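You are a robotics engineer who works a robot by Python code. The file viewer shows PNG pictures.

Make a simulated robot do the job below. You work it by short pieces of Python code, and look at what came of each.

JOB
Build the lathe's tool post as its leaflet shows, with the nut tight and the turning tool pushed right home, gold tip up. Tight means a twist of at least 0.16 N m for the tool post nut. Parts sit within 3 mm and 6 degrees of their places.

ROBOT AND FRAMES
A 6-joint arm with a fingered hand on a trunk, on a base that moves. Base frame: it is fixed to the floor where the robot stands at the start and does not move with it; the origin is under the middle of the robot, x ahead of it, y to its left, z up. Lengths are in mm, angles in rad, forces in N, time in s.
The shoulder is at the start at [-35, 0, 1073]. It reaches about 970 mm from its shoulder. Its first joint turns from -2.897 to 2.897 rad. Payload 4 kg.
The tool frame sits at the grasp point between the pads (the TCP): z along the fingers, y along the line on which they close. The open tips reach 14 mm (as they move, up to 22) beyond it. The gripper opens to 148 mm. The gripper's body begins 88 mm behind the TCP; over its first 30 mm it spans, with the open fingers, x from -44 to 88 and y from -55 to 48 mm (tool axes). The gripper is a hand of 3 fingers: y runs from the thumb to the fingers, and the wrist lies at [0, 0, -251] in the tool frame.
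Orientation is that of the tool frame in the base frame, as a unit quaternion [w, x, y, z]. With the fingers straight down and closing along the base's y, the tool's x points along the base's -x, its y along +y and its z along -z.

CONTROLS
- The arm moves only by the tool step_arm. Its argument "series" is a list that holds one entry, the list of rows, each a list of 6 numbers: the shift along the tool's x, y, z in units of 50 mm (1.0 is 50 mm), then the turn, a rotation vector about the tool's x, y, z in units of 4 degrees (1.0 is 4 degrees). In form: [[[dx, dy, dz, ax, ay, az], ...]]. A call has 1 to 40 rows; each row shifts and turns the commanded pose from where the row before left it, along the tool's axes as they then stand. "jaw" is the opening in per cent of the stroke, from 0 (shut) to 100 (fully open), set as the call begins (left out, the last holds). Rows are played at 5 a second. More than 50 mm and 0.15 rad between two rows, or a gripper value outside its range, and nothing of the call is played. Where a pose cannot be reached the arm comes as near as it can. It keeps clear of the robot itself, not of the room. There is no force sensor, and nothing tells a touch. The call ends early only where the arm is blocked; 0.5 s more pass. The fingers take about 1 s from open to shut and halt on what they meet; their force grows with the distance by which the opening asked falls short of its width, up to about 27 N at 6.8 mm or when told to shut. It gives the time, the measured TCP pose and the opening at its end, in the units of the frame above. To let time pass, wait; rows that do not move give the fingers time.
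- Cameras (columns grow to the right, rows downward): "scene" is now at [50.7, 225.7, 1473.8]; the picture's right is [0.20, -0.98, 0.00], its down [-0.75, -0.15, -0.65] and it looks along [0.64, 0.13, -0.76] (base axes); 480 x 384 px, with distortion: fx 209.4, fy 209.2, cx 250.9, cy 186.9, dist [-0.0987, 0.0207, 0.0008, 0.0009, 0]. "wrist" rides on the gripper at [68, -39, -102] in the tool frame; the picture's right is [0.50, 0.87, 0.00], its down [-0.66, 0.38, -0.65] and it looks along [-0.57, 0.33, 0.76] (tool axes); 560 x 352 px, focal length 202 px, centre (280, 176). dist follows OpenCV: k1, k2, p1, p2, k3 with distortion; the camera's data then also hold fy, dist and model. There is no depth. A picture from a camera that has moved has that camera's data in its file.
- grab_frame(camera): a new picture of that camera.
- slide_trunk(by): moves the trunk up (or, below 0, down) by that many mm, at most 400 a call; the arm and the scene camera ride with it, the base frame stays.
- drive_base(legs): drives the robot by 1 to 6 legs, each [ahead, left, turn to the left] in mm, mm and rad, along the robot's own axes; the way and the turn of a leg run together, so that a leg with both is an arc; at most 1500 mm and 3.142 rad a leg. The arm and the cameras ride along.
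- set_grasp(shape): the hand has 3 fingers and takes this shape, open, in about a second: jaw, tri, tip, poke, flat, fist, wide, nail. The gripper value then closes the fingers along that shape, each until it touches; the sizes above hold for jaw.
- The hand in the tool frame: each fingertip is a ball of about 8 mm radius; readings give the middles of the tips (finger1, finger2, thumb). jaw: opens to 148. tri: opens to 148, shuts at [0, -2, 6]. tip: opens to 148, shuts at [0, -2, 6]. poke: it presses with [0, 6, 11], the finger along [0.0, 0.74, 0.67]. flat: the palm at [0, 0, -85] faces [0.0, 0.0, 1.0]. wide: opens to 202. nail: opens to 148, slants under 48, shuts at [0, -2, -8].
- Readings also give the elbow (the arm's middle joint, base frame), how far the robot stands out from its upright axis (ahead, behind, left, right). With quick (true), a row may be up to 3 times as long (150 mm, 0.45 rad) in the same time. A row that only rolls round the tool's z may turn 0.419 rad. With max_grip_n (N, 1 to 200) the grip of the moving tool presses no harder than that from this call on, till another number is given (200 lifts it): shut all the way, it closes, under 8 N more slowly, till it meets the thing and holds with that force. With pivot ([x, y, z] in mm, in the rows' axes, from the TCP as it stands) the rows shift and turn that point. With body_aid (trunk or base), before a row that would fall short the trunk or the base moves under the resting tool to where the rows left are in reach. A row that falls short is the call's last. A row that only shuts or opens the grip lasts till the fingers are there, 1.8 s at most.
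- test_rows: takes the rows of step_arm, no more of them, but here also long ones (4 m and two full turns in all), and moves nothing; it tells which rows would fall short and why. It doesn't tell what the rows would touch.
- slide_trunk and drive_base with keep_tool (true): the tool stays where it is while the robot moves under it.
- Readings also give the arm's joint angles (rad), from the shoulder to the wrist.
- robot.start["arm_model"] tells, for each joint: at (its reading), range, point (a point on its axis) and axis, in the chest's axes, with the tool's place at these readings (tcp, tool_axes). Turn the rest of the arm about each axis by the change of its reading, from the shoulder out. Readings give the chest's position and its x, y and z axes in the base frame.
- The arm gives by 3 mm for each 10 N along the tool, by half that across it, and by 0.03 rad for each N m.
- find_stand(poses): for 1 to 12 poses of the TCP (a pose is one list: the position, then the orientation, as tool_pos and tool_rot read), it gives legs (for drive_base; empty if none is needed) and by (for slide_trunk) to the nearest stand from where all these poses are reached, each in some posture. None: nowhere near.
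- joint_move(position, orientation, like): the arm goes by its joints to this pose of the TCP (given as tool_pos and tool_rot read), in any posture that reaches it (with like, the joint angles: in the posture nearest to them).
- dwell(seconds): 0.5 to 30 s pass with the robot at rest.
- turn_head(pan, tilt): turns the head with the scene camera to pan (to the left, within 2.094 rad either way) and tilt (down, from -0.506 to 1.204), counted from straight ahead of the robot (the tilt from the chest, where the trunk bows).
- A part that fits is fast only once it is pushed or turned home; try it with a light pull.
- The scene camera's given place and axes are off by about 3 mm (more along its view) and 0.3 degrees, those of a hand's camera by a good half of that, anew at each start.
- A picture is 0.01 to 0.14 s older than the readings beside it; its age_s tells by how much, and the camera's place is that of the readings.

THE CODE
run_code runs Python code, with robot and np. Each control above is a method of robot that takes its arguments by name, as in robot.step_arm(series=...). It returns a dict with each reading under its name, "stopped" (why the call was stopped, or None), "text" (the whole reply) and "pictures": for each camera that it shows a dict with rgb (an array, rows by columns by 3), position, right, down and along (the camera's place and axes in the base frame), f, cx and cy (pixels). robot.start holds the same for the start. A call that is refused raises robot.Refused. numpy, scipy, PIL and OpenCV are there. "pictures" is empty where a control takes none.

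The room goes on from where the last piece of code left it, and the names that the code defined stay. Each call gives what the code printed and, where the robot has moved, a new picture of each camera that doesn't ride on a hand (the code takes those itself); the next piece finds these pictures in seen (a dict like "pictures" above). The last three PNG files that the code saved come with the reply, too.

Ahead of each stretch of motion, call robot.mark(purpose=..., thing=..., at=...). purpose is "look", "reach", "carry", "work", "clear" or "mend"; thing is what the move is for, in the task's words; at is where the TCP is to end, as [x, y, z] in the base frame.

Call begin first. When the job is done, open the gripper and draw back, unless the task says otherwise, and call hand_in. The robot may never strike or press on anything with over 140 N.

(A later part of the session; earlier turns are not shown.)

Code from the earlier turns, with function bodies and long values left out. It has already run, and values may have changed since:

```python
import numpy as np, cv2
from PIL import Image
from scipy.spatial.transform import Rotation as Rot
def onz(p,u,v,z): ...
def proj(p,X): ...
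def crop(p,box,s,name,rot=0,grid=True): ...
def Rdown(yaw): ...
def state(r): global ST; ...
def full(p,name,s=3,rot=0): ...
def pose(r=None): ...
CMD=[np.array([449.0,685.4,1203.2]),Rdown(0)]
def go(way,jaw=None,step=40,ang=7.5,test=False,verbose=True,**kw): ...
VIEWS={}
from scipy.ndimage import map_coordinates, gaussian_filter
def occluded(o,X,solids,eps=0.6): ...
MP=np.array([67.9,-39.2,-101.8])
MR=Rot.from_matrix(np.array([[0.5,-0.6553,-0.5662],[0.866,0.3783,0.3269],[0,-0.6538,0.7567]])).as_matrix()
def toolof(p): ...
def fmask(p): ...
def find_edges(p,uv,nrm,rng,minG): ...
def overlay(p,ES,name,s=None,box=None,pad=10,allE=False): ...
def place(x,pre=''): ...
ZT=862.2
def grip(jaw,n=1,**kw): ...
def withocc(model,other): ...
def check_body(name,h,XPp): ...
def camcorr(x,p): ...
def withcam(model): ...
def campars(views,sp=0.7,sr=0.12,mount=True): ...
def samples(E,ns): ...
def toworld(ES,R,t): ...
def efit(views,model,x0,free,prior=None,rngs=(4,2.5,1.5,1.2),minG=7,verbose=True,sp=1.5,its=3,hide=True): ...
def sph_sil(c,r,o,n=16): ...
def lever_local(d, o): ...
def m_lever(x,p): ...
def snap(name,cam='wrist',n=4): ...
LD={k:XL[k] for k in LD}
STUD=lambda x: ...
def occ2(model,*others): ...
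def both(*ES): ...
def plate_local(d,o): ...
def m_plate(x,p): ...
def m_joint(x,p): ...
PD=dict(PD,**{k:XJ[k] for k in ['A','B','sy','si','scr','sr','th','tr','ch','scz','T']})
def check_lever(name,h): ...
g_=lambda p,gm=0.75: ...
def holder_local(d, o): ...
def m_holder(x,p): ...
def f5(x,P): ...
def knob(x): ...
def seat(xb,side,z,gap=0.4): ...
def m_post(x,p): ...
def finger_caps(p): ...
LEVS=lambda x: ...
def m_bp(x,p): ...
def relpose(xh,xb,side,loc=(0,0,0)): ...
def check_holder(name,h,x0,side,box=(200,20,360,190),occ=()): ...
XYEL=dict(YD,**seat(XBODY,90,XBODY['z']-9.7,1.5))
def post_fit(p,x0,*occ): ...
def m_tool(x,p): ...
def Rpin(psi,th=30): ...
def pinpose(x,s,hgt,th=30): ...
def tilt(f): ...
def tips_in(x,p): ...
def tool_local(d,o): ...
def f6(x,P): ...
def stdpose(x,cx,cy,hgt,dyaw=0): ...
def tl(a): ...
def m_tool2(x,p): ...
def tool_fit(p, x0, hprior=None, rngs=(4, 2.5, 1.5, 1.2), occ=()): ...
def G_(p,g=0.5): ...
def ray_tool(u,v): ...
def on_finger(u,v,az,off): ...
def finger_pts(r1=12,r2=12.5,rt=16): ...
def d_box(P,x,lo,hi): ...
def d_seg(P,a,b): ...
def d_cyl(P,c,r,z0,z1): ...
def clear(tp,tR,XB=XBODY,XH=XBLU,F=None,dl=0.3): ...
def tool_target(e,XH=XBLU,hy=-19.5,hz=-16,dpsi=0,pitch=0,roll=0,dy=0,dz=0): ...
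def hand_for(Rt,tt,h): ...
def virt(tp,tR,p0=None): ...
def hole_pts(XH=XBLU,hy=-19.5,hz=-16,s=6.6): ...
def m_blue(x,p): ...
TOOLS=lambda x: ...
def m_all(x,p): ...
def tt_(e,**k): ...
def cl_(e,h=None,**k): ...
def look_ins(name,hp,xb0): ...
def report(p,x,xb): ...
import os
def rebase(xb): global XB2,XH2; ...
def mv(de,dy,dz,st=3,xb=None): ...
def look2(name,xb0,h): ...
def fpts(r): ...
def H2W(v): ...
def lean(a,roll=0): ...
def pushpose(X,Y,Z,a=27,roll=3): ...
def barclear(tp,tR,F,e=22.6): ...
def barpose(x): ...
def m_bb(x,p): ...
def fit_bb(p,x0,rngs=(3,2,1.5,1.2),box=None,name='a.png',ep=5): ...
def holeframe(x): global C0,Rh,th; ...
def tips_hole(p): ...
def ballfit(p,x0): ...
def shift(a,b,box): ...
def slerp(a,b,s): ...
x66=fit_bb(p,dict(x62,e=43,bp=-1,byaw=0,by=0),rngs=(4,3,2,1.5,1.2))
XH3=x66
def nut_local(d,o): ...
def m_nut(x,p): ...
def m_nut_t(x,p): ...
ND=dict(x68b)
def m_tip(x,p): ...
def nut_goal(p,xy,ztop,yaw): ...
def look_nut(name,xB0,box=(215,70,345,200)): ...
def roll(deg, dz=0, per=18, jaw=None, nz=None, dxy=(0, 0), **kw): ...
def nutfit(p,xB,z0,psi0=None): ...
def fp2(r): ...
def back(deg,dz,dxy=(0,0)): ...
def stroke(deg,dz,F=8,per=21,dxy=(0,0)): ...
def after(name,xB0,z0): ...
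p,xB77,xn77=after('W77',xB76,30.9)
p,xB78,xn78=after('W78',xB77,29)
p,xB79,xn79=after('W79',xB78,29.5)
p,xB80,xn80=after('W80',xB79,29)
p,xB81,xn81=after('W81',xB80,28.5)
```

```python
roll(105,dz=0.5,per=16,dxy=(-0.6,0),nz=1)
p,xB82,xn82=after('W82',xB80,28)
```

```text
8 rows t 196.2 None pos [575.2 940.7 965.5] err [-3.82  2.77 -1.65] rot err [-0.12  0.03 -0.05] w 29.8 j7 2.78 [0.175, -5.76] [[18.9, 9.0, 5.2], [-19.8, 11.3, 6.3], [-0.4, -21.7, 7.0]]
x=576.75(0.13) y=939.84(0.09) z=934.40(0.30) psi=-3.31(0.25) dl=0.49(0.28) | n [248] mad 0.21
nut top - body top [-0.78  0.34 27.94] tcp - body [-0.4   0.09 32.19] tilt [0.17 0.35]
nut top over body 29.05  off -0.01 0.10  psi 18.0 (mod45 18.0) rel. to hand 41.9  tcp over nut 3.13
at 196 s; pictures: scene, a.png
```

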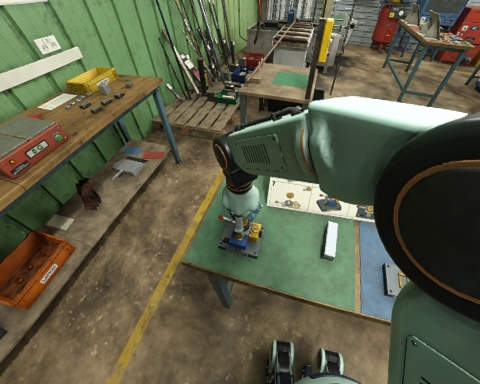

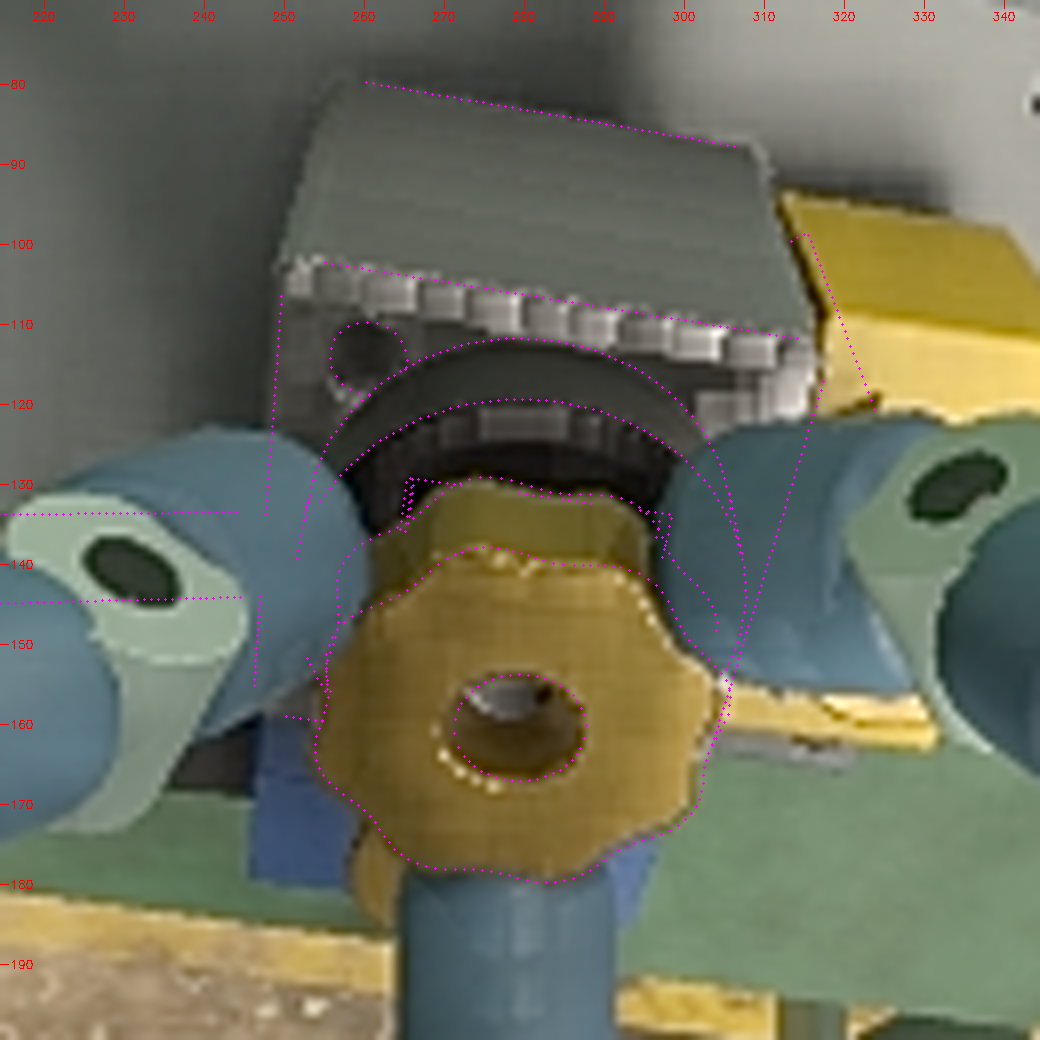

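```python
def relrot(a,b):
    # camera rotation between two wrist pictures from far features, as a turn about the tool axes (deg)
    A=cv2.cvtColor(G_(a,0.7)['rgb'],cv2.COLOR_RGB2GRAY); B=cv2.cvtColor(G_(b,0.7)['rgb'],cv2.COLOR_RGB2GRAY)
    m=(1-cv2.dilate(np.maximum(fmask(a),fmask(b)),np.ones((17,17),np.uint8)))*255; m[70:200,230:345]=0
    P=cv2.goodFeaturesToTrack(A,400,0.01,6,mask=m.astype(np.uint8)); Q,st,_=cv2.calcOpticalFlowPyrLK(A,B,P,None,winSize=(13,13),maxLevel=2)
    P=P[st[:,0]==1,0];Q=Q[st[:,0]==1,0]
    d=lambda U:np.c_[(U[:,0]-279.5)/202,(U[:,1]-175.5)/202,np.ones(len(U))]@MR.T
    da,db=d(P),d(Q); tp,tR=toolof(a); w=tR.apply(da); o=np.array(a['position'])
    s=np.where(w[:,2]<-0.05,(ZT-o[2])/np.minimum(w[:,2],-0.05),3000); X=o+w*s[:,None]
    on=(X[:,0]>440)&(X[:,0]<1000)&(X[:,1]<1130); s=np.where(on,s,np.where(w[:,2]<-0.3,-o[2]/np.minimum(w[:,2],-0.3),2500))
    Xa=MP+da*s[:,None]
    from scipy.optimize import least_squares
    def f(x):
        Y=(Rot.from_rotvec(np.radians(x[:3])).inv().apply(Xa-x[3:])-MP)@MR
        return np.c_[279.5+202*Y[:,0]/Y[:,2]-Q[:,0],175.5+202*Y[:,1]/Y[:,2]-Q[:,1]].ravel()
    r=least_squares(f,np.zeros(6),loss='cauchy',f_scale=0.15); return r.x.round(3),len(P),round(float(np.median(np.abs(r.fun))),3)
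for nm in ('W74','W76','W77','W82'): print(nm,relrot(VIEWS['W78'],VIEWS[nm]),np.degrees((VIEWS['W78']['cmd'][1].inv()*VIEWS[nm]['cmd'][1]).as_rotvec()),VIEWS[nm]['j'][-1])
full(p,'b.png',2)
```

```text
W74 (array([-0.09,  0.08, -0.47, -0.15,  0.91, -2.05]), 204, 0.136) [0. 0. 0.] 2.779
W76 (array([ 0.04,  0.08, -0.25, -0.14,  0.06, -1.27]), 205, 0.111) [0. 0. 0.] 2.782
W77 (array([ 0.26,  0.12,  0.02,  0.43, -0.29, -0.08]), 209, 0.105) [0. 0. 0.] 2.786
W82 (array([-0.39,  0.03, -0.53, -0.45,  0.16,  0.85]), 205, 0.131) [-0. -0.  0.] 2.78
at 196 s; pictures: b.png
```

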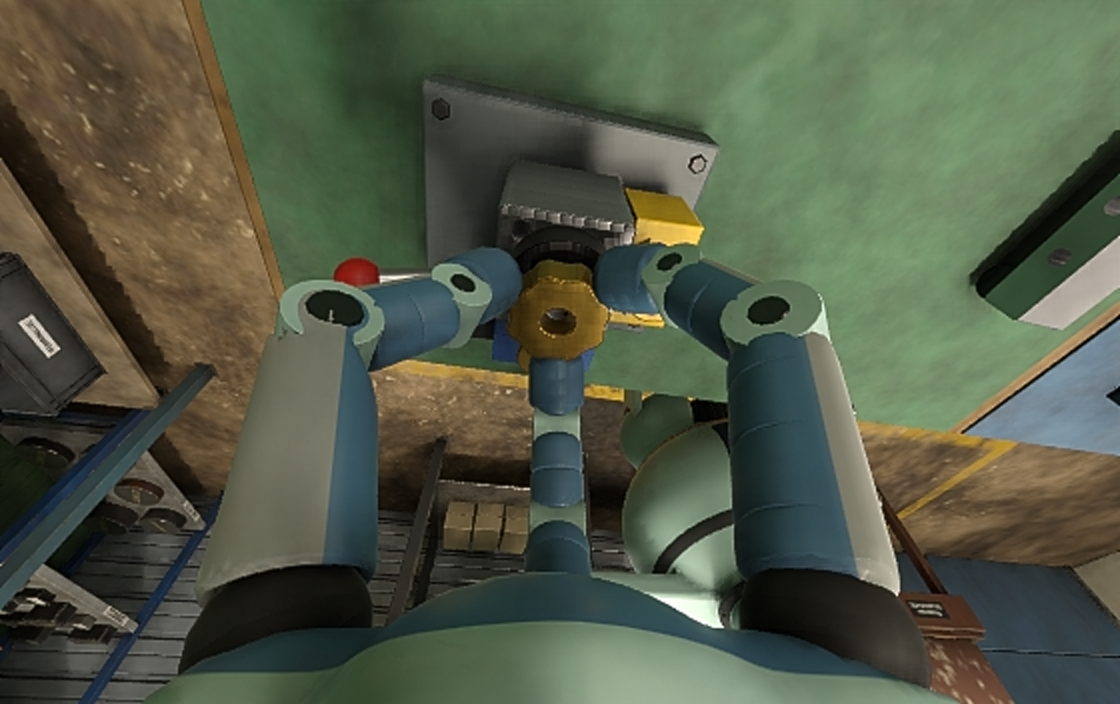

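```python
p82=p
r=state(robot.step_arm(series=[[[0,0,0,0,0,0],[0,0,0,0,0,0.75],[0,0,0,0,0,0.75],[0,0,0,0,0,0.75]]],jaw=12,max_grip_n=18)); CMD[1]=CMD[1]*Rot.from_euler('z',9,degrees=True)
print(r['t'],r['stopped'],r['joint angles'],r['fingertips'],r['gripper_width'],np.degrees((pose()[1]*CMD[1].inv()).as_rotvec()))
p,xB83,xn83=after('W83',xB82,29)
print(relrot(p82,p))
```

```text
197.5 None [-0.721, 0.33, 0.0, 1.751, -0.141, 0.939, 2.939] [[18.4, 9.0, 4.8], [-19.9, 9.9, 5.9], [0.3, -20.3, 4.3]] 30.6 [ 0.08 -0.12  0.19]
x=576.22(0.21) y=939.11(0.11) z=934.18(0.46) psi=-2.88(0.28) dl=0.62(0.80) | n [221] mad 0.30
nut top - body top [-0.47  0.65 28.05] tcp - body [-0.16  0.33 32.3 ] tilt [-0.09  0.14]
nut top over body 29.19  off 0.01 0.03  psi 4.3 (mod45 4.3) rel. to hand 37.0  tcp over nut 3.11
(array([ 1.37,  0.54,  0.72,  2.81,  1.7 , -1.86]), 228, 20.234)
at 198 s; pictures: scene, a.png
```

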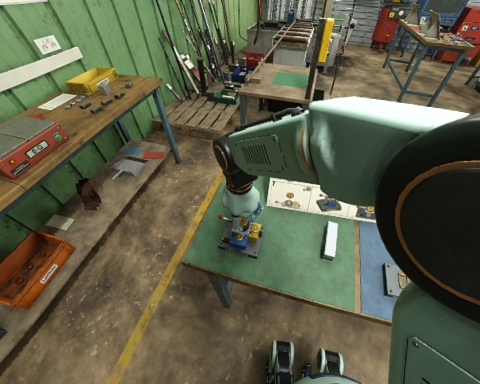

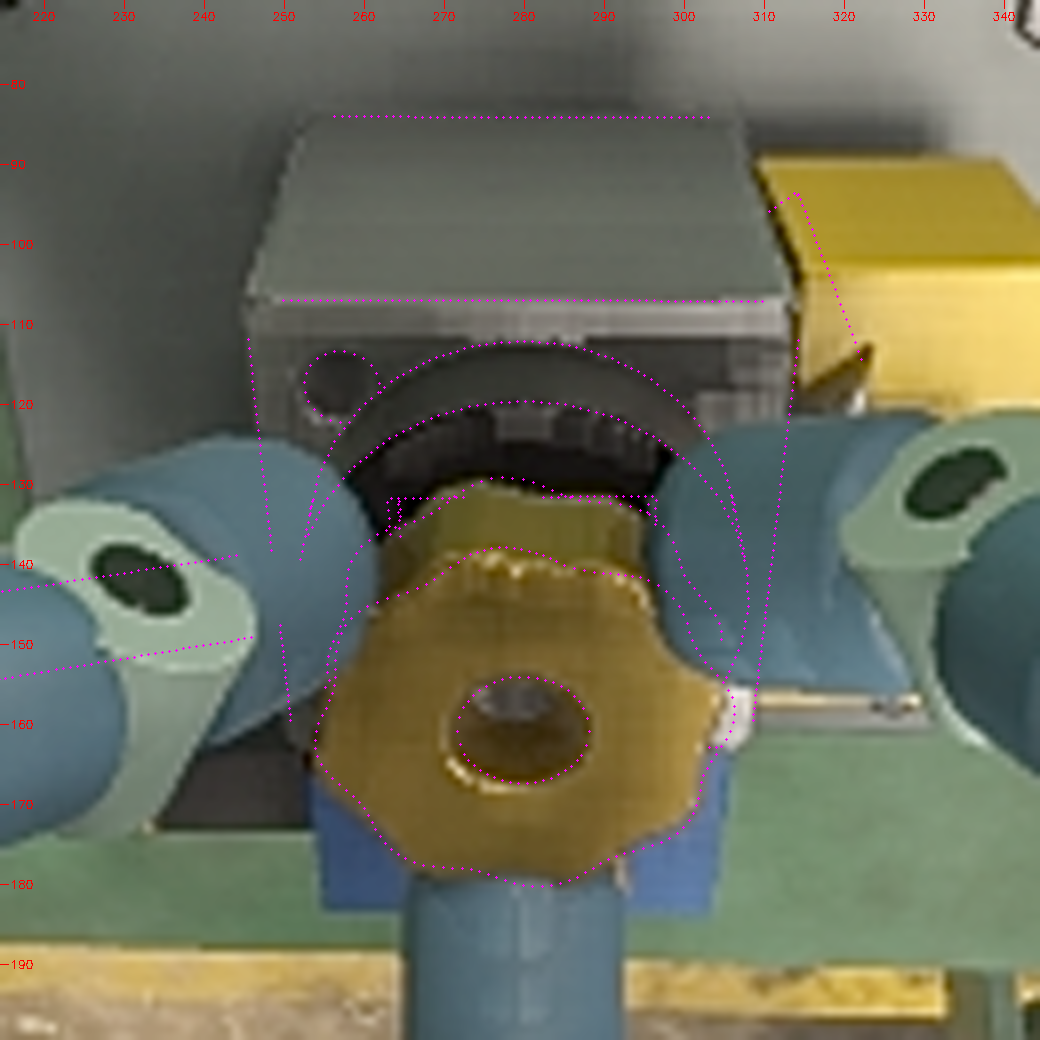

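```python
def nutang(p,xB,z0=29):
    best=None; tp,tR=toolof(p); yaw=np.degrees(np.arctan2(*tR.apply([-1,0,0])[1::-1])); pg=G_(p,0.7); out=[]
    for r0 in range(0,45,9):
        x0=dict(ND,x=xB['x'],y=xB['y'],z=xB['z']+z0,rx=0,ry=0,psi=yaw+r0)
        x=efit([pg],m_nut,x0,['x','y','z','psi'],prior={'x':(xB['x'],0.1),'y':(xB['y'],0.1)},minG=3,rngs=(3,2,2,1.5,1.5,1.2),sp=1,verbose=False)
        E,S=m_nut(x,p); P,T=samples(np.asarray(E,float),[2]*len(E)); uv=proj(p,P); t=proj(p,P+T*.05)-uv; t/=np.linalg.norm(t,axis=1)[:,None]
        ok=~occluded(np.array(p['position'],float),P,S)&(fmask(p)[uv[:,1].round().astype(int),uv[:,0].round().astype(int)]==0)
        d,o,G=find_edges(pg,uv,np.c_[-t[:,1],t[:,0]],1.5,3); sc=np.mean((o*np.exp(-(d/0.5)**2))[ok]); out.append((round(sc,2),round((x['psi']-yaw)%45,1)))
        if best is None or sc>best[0]: best=(sc,x)
    x=best[1]; print(out,'=> psi mod45 %.1f rel %.1f top %.2f yaw %.2f'%(x['psi']%45,(x['psi']-yaw)%45,x['z']-xB['z'],yaw)); return x
ims=[]
for nm,xb_ in (('W81',xB81),('W82',xB82),('W83',xB83)):
    v=VIEWS[nm]; x=nutang(v,xb_); overlay(G_(v,0.7),m_nut(x,v),'t.png',box=(248,120,312,190),s=7); ims.append(np.array(Image.open('t.png')))
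os.remove('t.png'); Image.fromarray(np.hstack(ims)).save('a.png')
```

```text
[(np.float64(0.55), np.float64(30.3)), (np.float64(0.52), np.float64(27.5)), (np.float64(0.54), np.float64(30.1)), (np.float64(0.54), np.float64(30.2)), (np.float64(0.54), np.float64(30.1))] => psi mod45 21.0 rel 30.3 top 28.34 yaw -99.22
[(np.float64(0.46), np.float64(1.3)), (np.float64(0.46), np.float64(1.1)), (np.float64(0.46), np.float64(1.1)), (np.float64(0.46), np.float64(0.9)), (np.float64(0.46), np.float64(1.2))] => psi mod45 22.4 rel 1.3 top 28.97 yaw 156.12
[(np.float64(0.58), np.float64(1.1)), (np.float64(0.57), np.float64(1.2)), (np.float64(0.58), np.float64(1.3)), (np.float64(0.57), np.float64(1.1)), (np.float64(0.57), np.float64(1.1))] => psi mod45 13.4 rel 1.1 top 29.28 yaw 147.24
at 198 s; pictures: a.png
```

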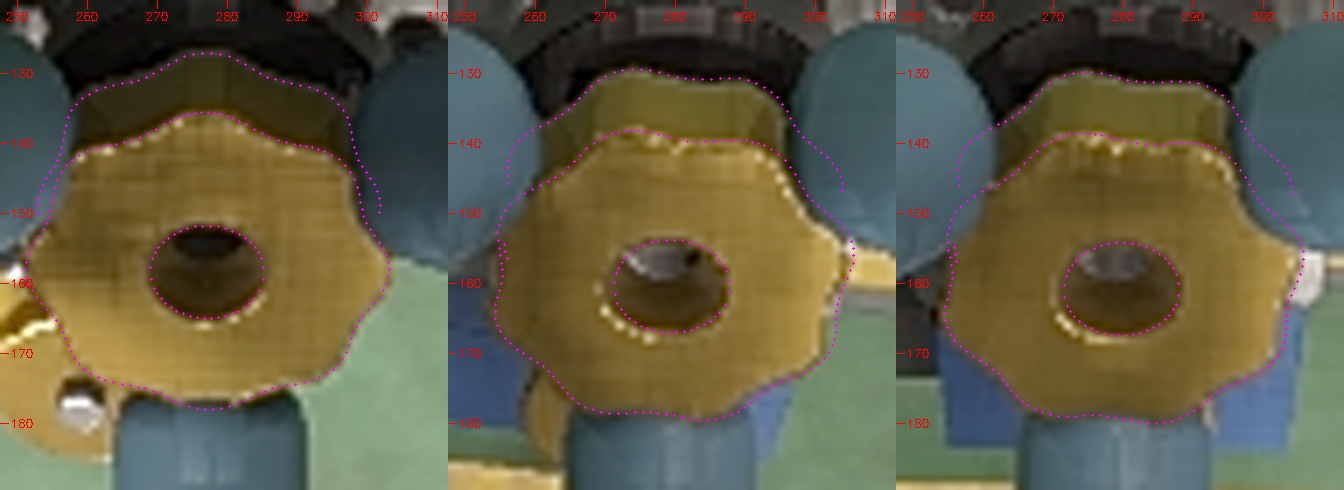

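```python
p83=p
r=grip(29,1); print(r['joint angles'])
pa=snap('W84'); print('spring',relrot(p83,pa))
def back2(deg):
    n=int(np.ceil(deg/23.5)); r=state(robot.step_arm(series=[[[0,0,0,0,0,-deg/n/4]]*n])); CMD[1]=CMD[1]*Rot.from_euler('z',-deg,degrees=True); print(r['t'],r['stopped'],r['joint angles'],np.degrees((pose()[1]*CMD[1].inv()).as_rotvec()))
x=nutang(pa,xB83)
```

```text
t 198.7 None w 43.2 tips [[24.3, 14.8, 6.3], [-26.1, 14.2, 5.7], [0.5, -28.8, 5.8]] radii [28.5, 29.7, 28.8] pos [575.3, 940.8, 965.0]
[-0.721, 0.33, 0.0, 1.751, -0.143, 0.939, 2.948]
spring (array([-0.02,  0.04,  0.48,  0.3 ,  0.01, -0.63]), 247, 0.115)
[(np.float64(0.51), np.float64(2.1)), (np.float64(0.51), np.float64(2.2)), (np.float64(0.5), np.float64(2.7)), (np.float64(0.44), np.float64(42.1)), (np.float64(0.51), np.float64(2.2))] => psi mod45 13.9 rel 2.2 top 30.22 yaw 146.72
at 199 s; pictures: scene
```

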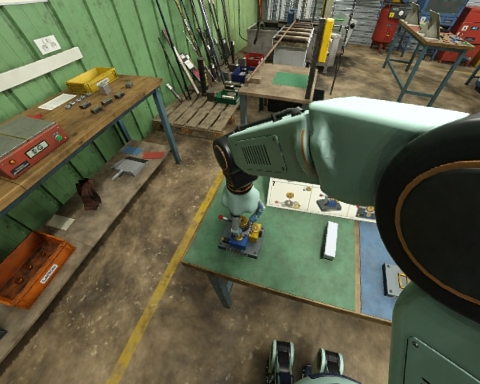

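```python
def hub(p,c,rad=(13,9)):
    g=p['rgb'].astype(float).mean(2); g=cv2.resize(g,None,fx=4,fy=4,interpolation=cv2.INTER_CUBIC)
    c=np.array(c,float)
    for it in range(4):
        pts=[]
        for a in np.radians(np.arange(0,360,6)):
            s=np.arange(3,17,0.125); q=c+s[:,None]*[np.cos(a),np.sin(a)]
            pr=gaussian_filter(map_coordinates(g,[(q[:,1]+.5)*4-.5,(q[:,0]+.5)*4-.5],order=1),2); lg=np.gradient(np.log(pr+8)); k=np.argmax(lg)
            if lg[k]>0.012: pts.append(q[k])
        pts=np.float32(pts)
        for j in range(4):
            (cx,cy),(A,B),an=cv2.fitEllipse(pts); t=np.radians(an); L=(pts-[cx,cy])@np.array([[np.cos(t),-np.sin(t)],[np.sin(t),np.cos(t)]]); e=np.abs(np.hypot(L[:,0]/(A/2),L[:,1]/(B/2))-1); pts=pts[e<=np.quantile(e,0.85)]
        c=np.array([cx,cy])
    return c
def f2mid(p,v0=212,v1=240):
    g=gaussian_filter(G_(p,0.6)['rgb'].astype(float),(1,0.6,0)); out=[]
    for v in range(v0,v1):
        d=np.linalg.norm(np.gradient(g[v,258:302],axis=0),axis=1); d=np.interp(np.arange(0,43,0.05),np.arange(44),d); d=gaussian_filter(d,10)
        l=np.argmax(d[60:220])+60; r=np.argmax(d[580:760])+580; out.append(258+(l+r)/2*0.05)
    return np.median(out)
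def defl(p):
    r=np.hypot(*p['tips'][0][:2]); k=(r-21.4)
    a=hub(p,(165-k*1.4,153.5-k*0.3)); b=hub(p,(386+k*1.4,155-k*0.3))
    def tang(uv,az,Lp=None,off=10):
        er=np.array([np.cos(np.radians(az)),np.sin(np.radians(az)),0]); et=np.array([-er[1],er[0],0]); o,d=ray_tool(*uv)
        ts=np.arange(40,120,0.02); P=o+ts[:,None]*d; R=np.hypot(P@er-26,P[:,2]+92); i=np.argmin(np.abs(R-Lp)+(P[:,2]<-75)*99); return P[i]@et,P[i]@er
    return a,b,f2mid(p)
for nm in ('W68','W69','W72','W73','W74','W75','W76','W77','W78','W79','W80','W81','W82','W83','W84'):
    try: print(nm,*defl(VIEWS[nm]))
    except Exception as e: print(nm,e)
```

```text
W68 [151.62 150.52] [400.69 152.47] 279.0875
W69 [167.26 153.21] [386.92 154.49] 278.825
W72 [165.32 152.81] [386.04 154.53] 278.3875
W73 [165.1  152.78] [385.84 154.74] 278.4375
W74 [164.34 152.92] [385.81 154.78] 276.925
W75 [152.94 150.73] [397.56 152.65] 279.1375
W76 [167.35 153.49] [384.24 155.61] 278.7125
W77 [168.64 153.62] [382.59 156.08] 278.1125
W78 [166.23 153.31] [385.   156.21] 278.5
W79 [154.23 150.91] [397.12 153.47] 278.825
W80 [169.38 153.62] [386.37 154.41] 279.025
W81 [165.33 152.92] [386.14 152.35] 277.925
W82 [167.3  153.36] [383.7  154.89] 278.0875
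W83 [167.31 153.35] [383.58 154.45] 279.0
W84 [151.83 150.57] [397.1  152.61] 278.775
at 199 s; pictures: none, as the robot has not moved
```

```python
back2(75)
pb=snap('W85'); xb85=look_nut('W85',xB83)[1]; x=nutang(VIEWS['W85'],xb85)
def twist(deg,per=5,**kw):
    n=int(np.ceil(deg/per)); r=state(robot.step_arm(series=[([[0,0,0,0,0,0]] if kw else [])+[[0,0,0,0,0,deg/n/4]]*n],**kw)); CMD[1]=CMD[1]*Rot.from_euler('z',deg,degrees=True)
    print(r['t'],r['stopped'],r['joint angles'],r['fingertips'],r['gripper_width'],'rot err',np.degrees((pose()[1]*CMD[1].inv()).as_rotvec()))
twist(30,jaw=12,max_grip_n=18)
p,xB86,_=look_nut('W86',xb85); x86=nutang(p,xB86); print(defl(p))
overlay(G_(p,0.7),both(m_all(xB86,p),m_nut(x86,p)),'a.png',box=(215,70,345,200),s=8); os.remove('b.png')
```

```text
200.0 None [-0.719, 0.33, 0.0, 1.747, -0.141, 0.942, 1.63] [ 0.   -0.13 -0.09]
x=574.58(0.05) y=939.32(0.06) z=933.28(0.23) psi=-1.46(0.27) dl=-2.02(0.28) | n [383] mad 0.37
nut top - body top [ 0.63 -0.65 28.27] tcp - body [ 1.03 -0.42 32.52] tilt [-0.02  0.16]
[(np.float64(0.48), np.float64(14.4)), (np.float64(0.48), np.float64(14.5)), (np.float64(0.48), np.float64(14.4)), (np.float64(0.48), np.float64(14.5)), (np.float64(0.46), np.float64(15.7))] => psi mod45 11.6 rel 14.5 top 28.31 yaw -137.92
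202.3 None [-0.716, 0.332, 0.0, 1.747, -0.136, 0.937, 2.142] [[18.5, 5.6, 3.4], [-17.1, 14.9, 5.0], [-0.2, -22.4, 5.5]] 32.3 rot err [0.32 0.08 0.48]
x=574.86(0.10) y=939.12(0.05) z=934.23(0.22) psi=-1.60(0.28) dl=-1.27(0.28) | n [286] mad 0.20
nut top - body top [ 1.98 -0.02 27.04] tcp - body [ 2.43 -0.02 31.29] tilt [ 0.04 -0.01]
[(np.float64(0.45), np.float64(42.6)), (np.float64(0.45), np.float64(42.7)), (np.float64(0.41), np.float64(0.5)), (np.float64(0.46), np.float64(42.3)), (np.float64(0.46), np.float64(42.5))] => psi mod45 9.8 rel 42.3 top 28.37 yaw -167.54
(array([164.63, 152.85]), array([379.82, 152.7 ]), np.float64(280.6))
at 202 s; pictures: scene, a.png
```

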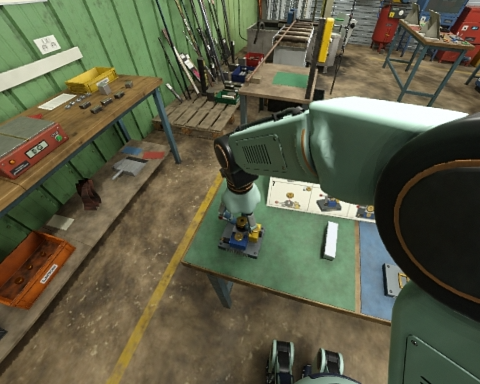

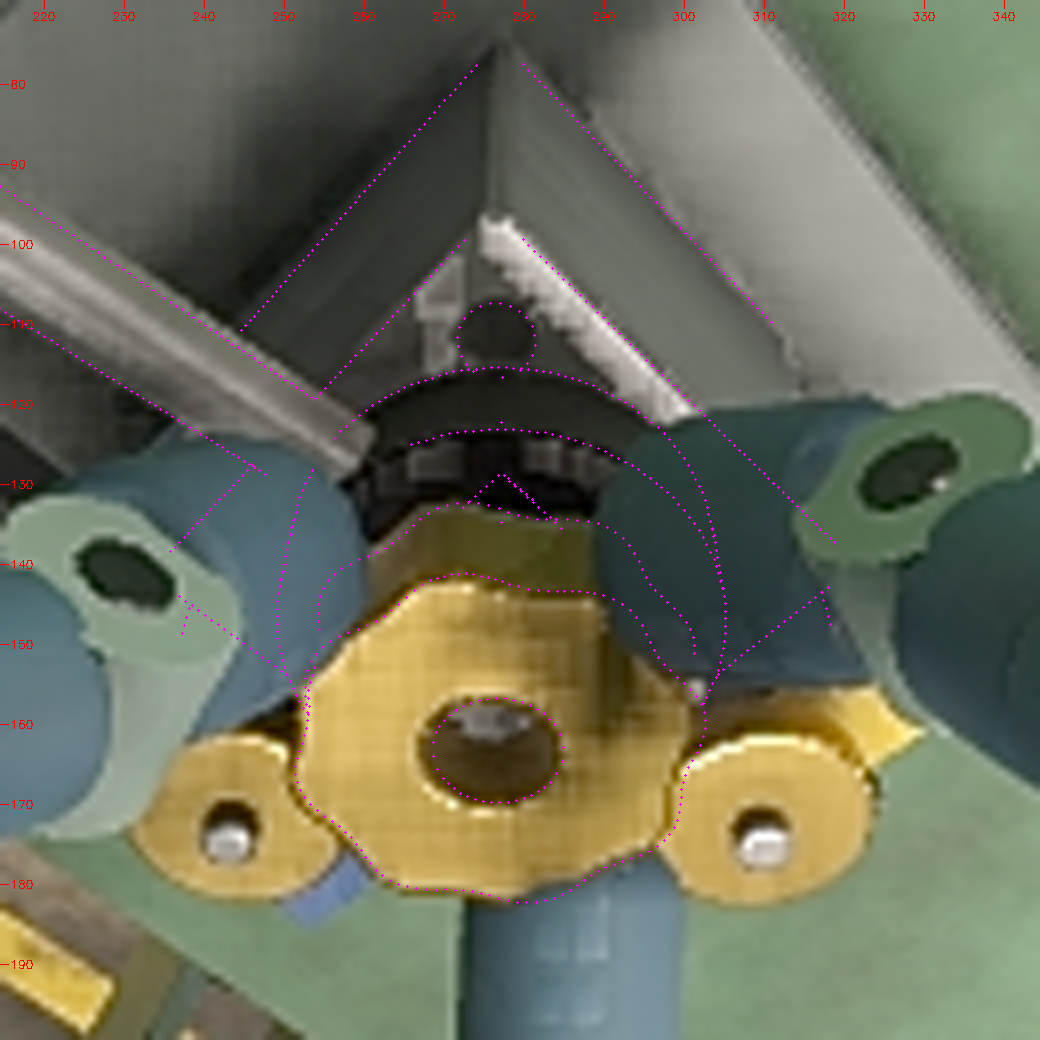

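```python
p86=p
robot.mark(purpose='clear',thing='tool post nut',at=[540,900,1060])
r=grip(29,1); print(r['joint angles'])
pa=snap('W87'); print('spring',relrot(p86,pa))
p,xB87,_=look_nut('W87',xB86); x87=nutang(p,xB87)
overlay(G_(p,0.7),both(m_all(xB87,p),m_nut(x87,p)),'a.png',box=(215,70,345,200),s=8); os.remove('b.png')
```

```text
t 203.6 None w 41.1 tips [[23.6, 12.2, 4.9], [-23.7, 16.0, 6.4], [1.2, -27.6, 5.6]] radii [26.6, 28.6, 27.6] pos [574.8, 939.6, 967.1]
[-0.717, 0.328, 0.0, 1.749, -0.136, 0.941, 2.152]
spring (array([-0.04,  0.01,  0.52, -1.88, -0.11, -1.51]), 285, 0.154)
x=573.99(0.08) y=939.95(0.04) z=934.16(0.20) psi=-1.84(0.24) dl=-1.18(0.25) | n [328] mad 0.22
nut top - body top [ 0.23 -0.15 28.26] tcp - body [ 0.69 -0.16 32.51] tilt [ 0.07 -0.  ]
[(np.float64(0.46), np.float64(44.3)), (np.float64(0.46), np.float64(44.3)), (np.float64(0.47), np.float64(44.5)), (np.float64(0.47), np.float64(44.3)), (np.float64(0.46), np.float64(44.3))] => psi mod45 11.3 rel 44.3 top 28.29 yaw -168.05
at 204 s; pictures: scene, a.png
```

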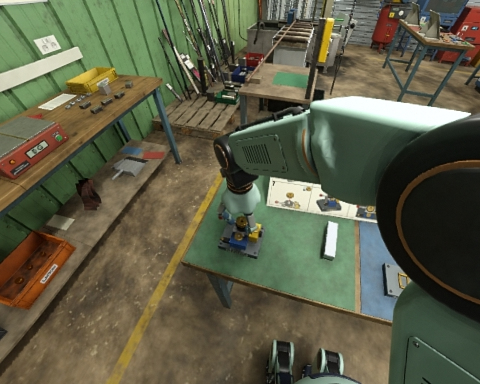

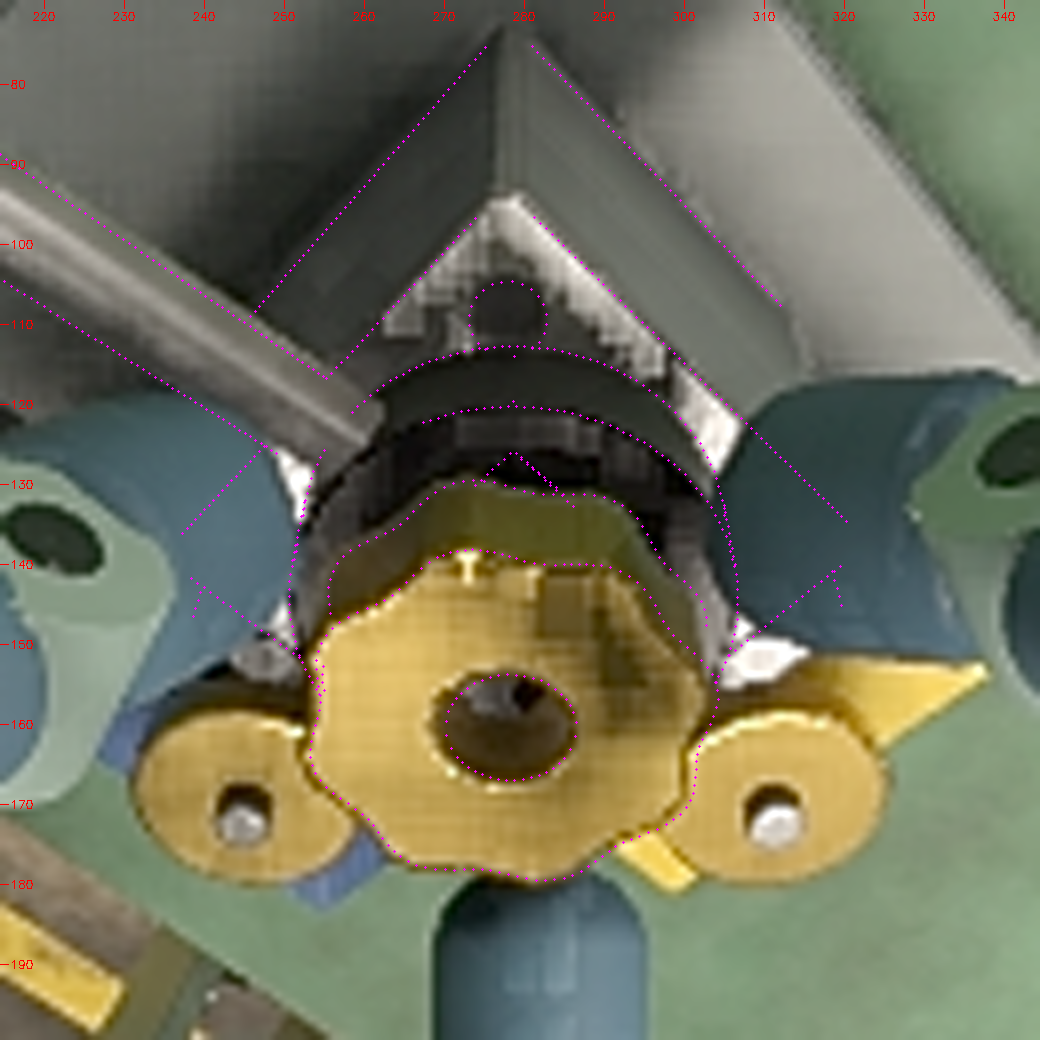

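```python
robot.mark(purpose='clear',thing='tool post',at=[440,830,1020])
go([(CMD[0]+[0,0,14],CMD[1],14),(CMD[0]+[-3,-3,42],Rdown(-160),28)])
way=[([520,890,1025],Rdown(-95),40),([440,830,1020],Rdown(-20),40)]
go(way,jaw=70,ang=8.4,max_grip_n=200)
p=snap('W88'); full(p,'c.png',2); uv=proj(p,[[575,939,925]])[0]; u,v_=int(uv[0]),int(uv[1]); print(uv)
crop(G_(p,0.7),(u-55,v_-50,u+55,v_+50),10,'a.png',rot=2,grid=False)
s=snap('S88','scene'); uv=proj(s,[[575,939,915]])[0]; u,v_=int(uv[0]),int(uv[1]); crop(s,(u-40,v_-35,u+40,v_+35),13,'b.png')
```

```text
t 204.7 pos [ 572.   936.1 1007.5] err [-4.02  1.17 -1.65] rot err deg [0.02, -0.11, -0.08] w 42.2 j [-0.726, 0.265, 0.0, 1.717, -0.131, 1.033, 2.005]
t 208.7 pos [ 435.7  832.6 1018.2] err [-4.3  2.6 -1.8] rot err deg [0.09, -0.13, -0.51] w 103.5 j [-0.77, -0.161, 0.0, 2.257, -0.145, 0.925, -0.367]
[334.65 207.72]
at 209 s; pictures: scene, c.png, a.png, b.png
```

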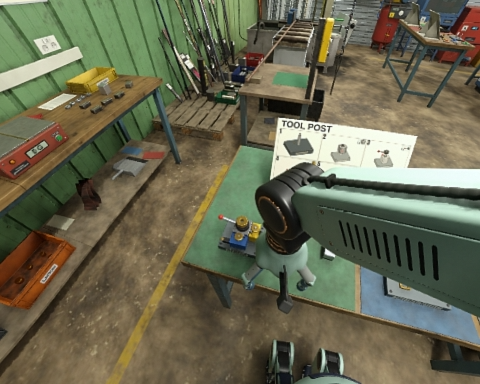

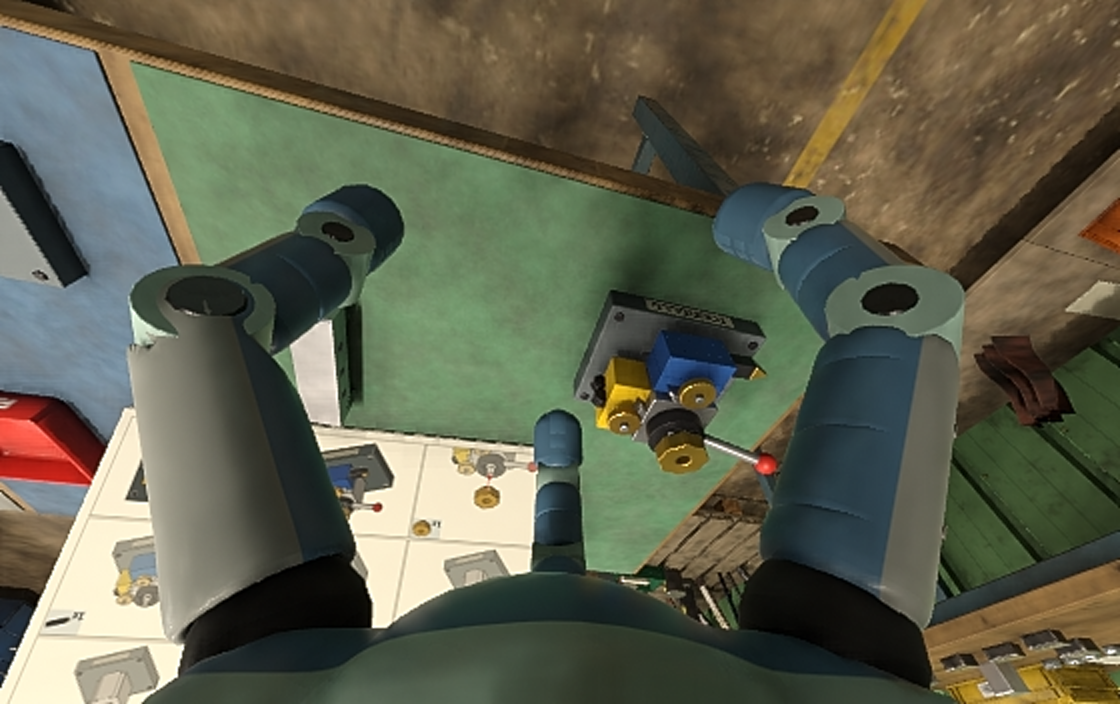

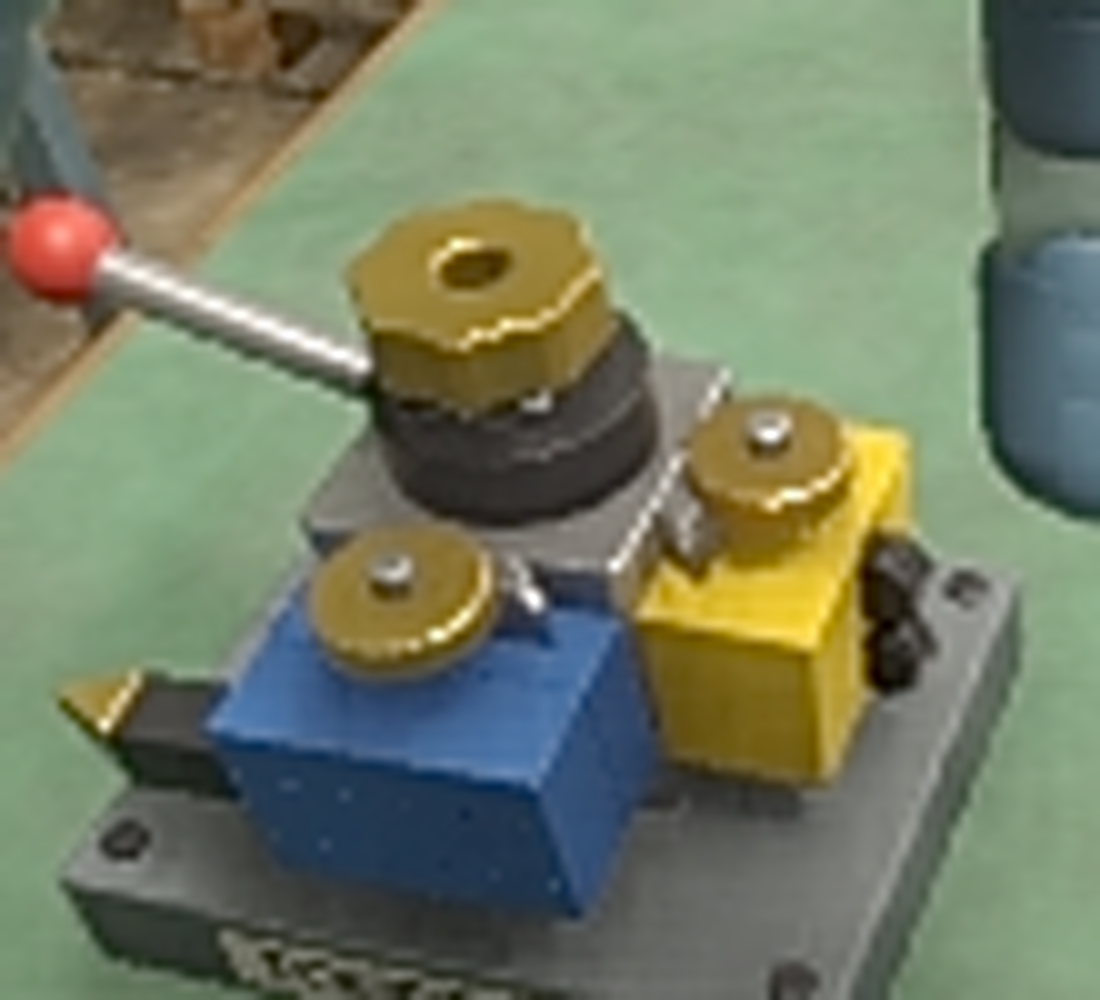

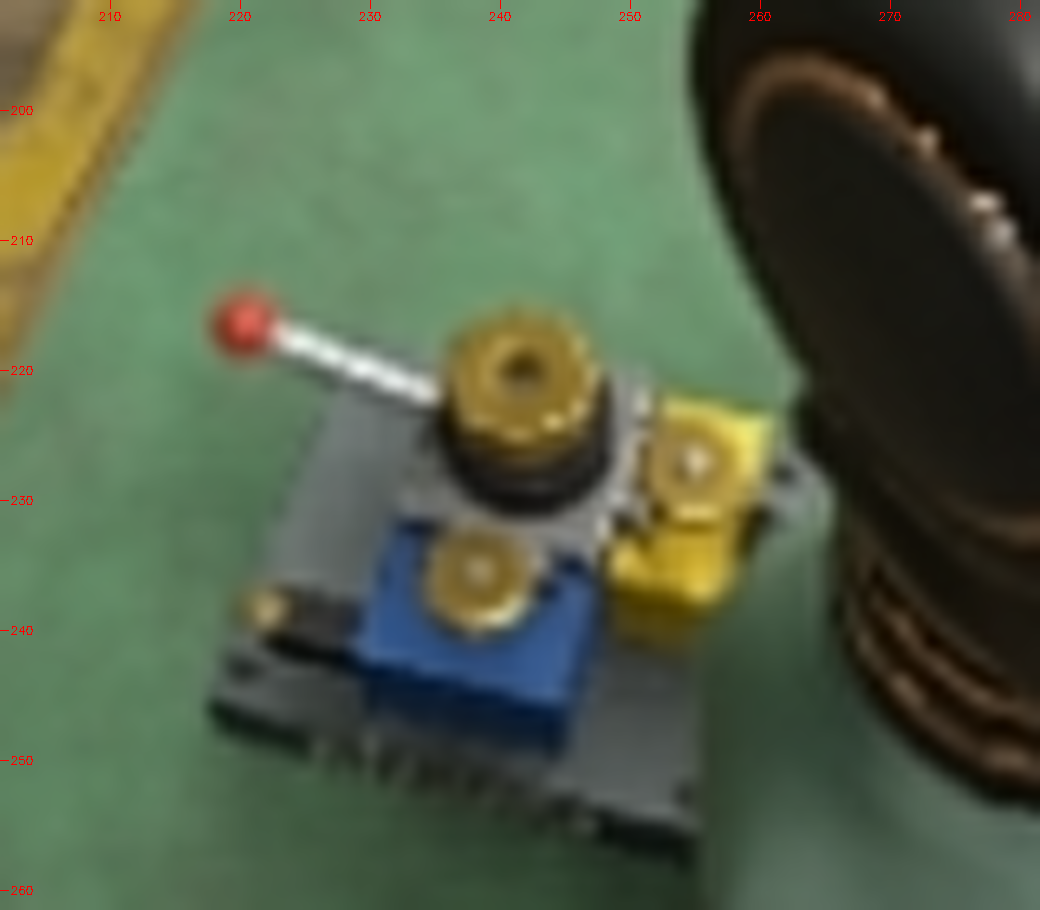

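```python
pg=G_(p,0.7)
xB=efit([pg],occ2(m_all,m_nut(x87,p),m_blue(XH3,p),m_holder(XYEL,p)),dict(xB87,psi=-3,dl=0),['x','y','z','psi','dl'],prior={'z':(934,0.7)},minG=4,rngs=(4,3,2,1.5,1.2),sp=1)
xH=efit([pg],m_bb,dict(x66),['x','y','z','psi','rx','ry','e'],prior={'z':(xB['z']-9,1),'x':(xB['x']-25.5,1.5)},minG=3,rngs=(3,2,1.5,1.2),sp=1)
xY=efit([pg],occ2(m_holder,m_blue(xH,p),m_all(xB,p)),dict(XYEL),['x','y','z','psi','rx','ry'],prior={'z':(xB['z']-9,1),'x':(xB['x']-1.3,1)},minG=3,rngs=(3,2,1.5,1.2),sp=1)
xP=efit([pg],occ2(m_plate,m_bb(xH,p),m_all(xB,p),m_holder(xY,p)),dict(PD,x=xB['x'],y=xB['y'],z=883.8,psi=-4.3),['x','y','z','psi'],prior={'z':(xB['z']-50.2,0.5)},minG=3,rngs=(3,2,1.5,1.2),sp=1)
xN=efit([pg],m_nut,dict(x87,x=xB['x'],y=xB['y'],z=xB['z']+29),['x','y','z','psi','H'],prior={'x':(xB['x'],0.2),'y':(xB['y'],0.2)},minG=3,rngs=(3,2,1.5,1.2),sp=1)
Rb,tb=place(xB)
for nm,x in (('blue',xH),('yellow',xY),('plate',xP),('nut',xN)): print(nm,Rb.T@(place(x)[1]-tb),round(x['psi']-xB['psi'],1))
print('protrusion',74.7-xH['e'])
uv=proj(p,[[575,939,925]])[0]; u,v_=int(uv[0]),int(uv[1])
overlay(pg,both(m_all(xB,p),m_bb(xH,p),m_holder(xY,p),m_nut(xN,p),m_plate(xP,p)),'a.png',box=(u-55,v_-65,u+60,v_+40),s=9)
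# views of the finished drawing
s67=VIEWS['S67']; d=lambda v,u,w:(lambda a:a/np.linalg.norm(a))(np.array(v['along'])+(u-v['cx'])/v['f']*np.array(v['right'])+(w-v['cy'])/v['f']*np.array(v['down']))
o=np.array(s67['position']); dd=d(s67,331,199); Pc=o+dd*((735-o[0])/dd[0]); print(Pc)
for nm,v in VIEWS.items():
    D=Pc-np.array(v['position'])
    if D@np.array(v['along'])<30: continue
    uv=proj(v,[Pc])[0]; hh,ww=v['rgb'].shape[:2]
    if 10<uv[0]<ww-10 and 10<uv[1]<hh-10 and not fmask(v)[int(uv[1]),int(uv[0])] and np.linalg.norm(D)<420: print(nm,uv,round(np.linalg.norm(D)),round(D@np.array(v['along'])))
```

```text
x=576.00(0.69) y=939.32(0.40) z=933.87(0.60) psi=-5.79(0.80) dl=-4.14(1.02) | n [158] mad 0.29
x=549.90(0.54) y=940.86(0.43) z=925.79(0.64) psi=-2.62(0.40) rx=0.38(0.44) ry=-1.93(0.43) e=42.58(0.51) | n [272] mad 0.16
x=574.30(0.62) y=914.66(0.27) z=925.26(0.62) psi=86.63(0.48) rx=2.61(0.55) ry=-0.91(0.58) | n [160] mad 0.18
x=574.97(0.49) y=939.60(0.41) z=883.72(0.45) psi=-5.29(0.30) | n [55] mad 0.36
x=575.87(0.19) y=939.55(0.16) z=962.19(0.20) psi=-123.67(2.31) H=10.33(0.36) | n [106] mad 0.29
blue [  1.1  -26.12  -8.07] 3.2
yellow [24.7  0.8 -8.6] 92.4
plate [ -0.18  -1.06 -50.15] 0.5
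nut [-0.21 -0.16 28.32] -117.9
protrusion 32.117384872491826
[735.   676.16 920.93]
W2 [361.31  69.93] 260 217
W9 [216.45 234.07] 374 344
W81 [310.23 281.96] 411 361
at 209 s; pictures: a.png
```

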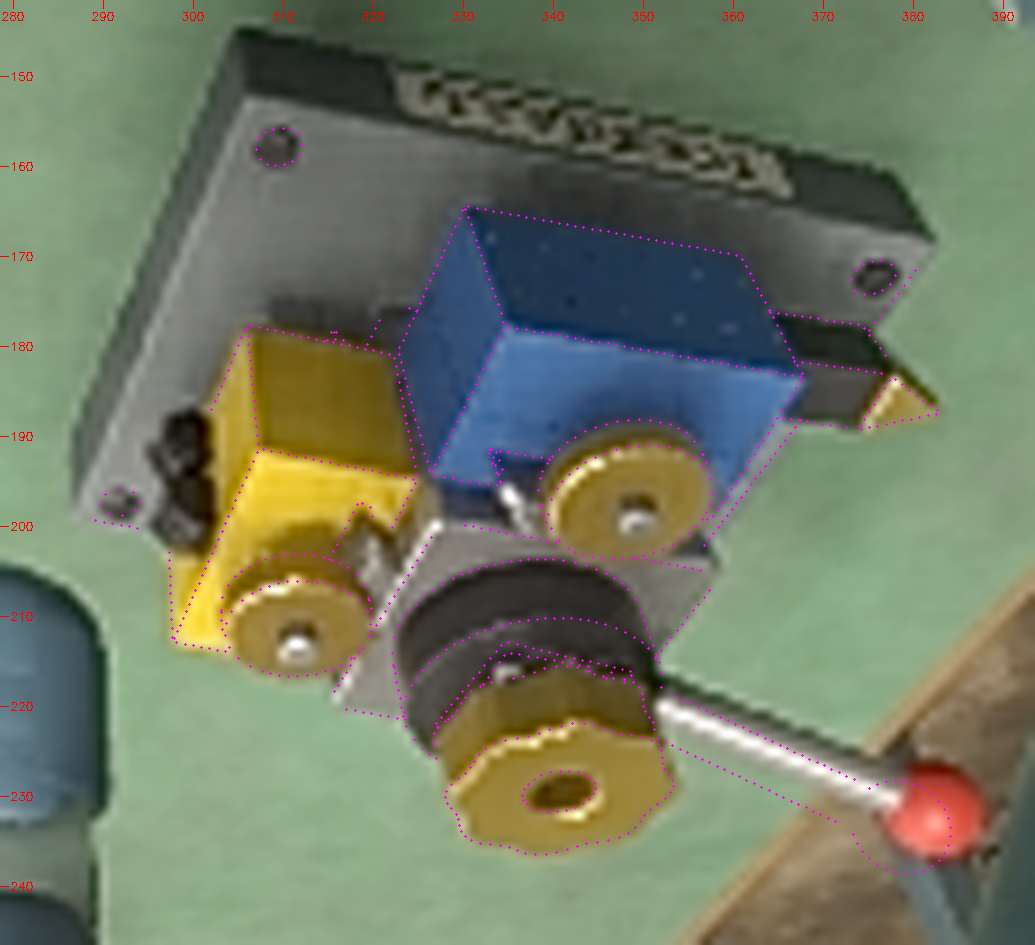

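```python
B=onz(p,382.6,231.6,xB['z']+11.4+LD['bz']); print('ball',B,'lever azimuth',np.degrees(np.arctan2(B[1]-xB['y'],B[0]-xB['x']))-90,np.hypot(B[1]-xB['y'],B[0]-xB['x']))
v=VIEWS['W2']; full(v,'b.png',2)
crop(v,(305,20,415,125),10,'a.png',rot=2,grid=False)
```

```text
ball [ 582.17 1007.38  954.11] lever azimuth -5.178822828750043 68.34219471111025
at 209 s; pictures: b.png, a.png
```

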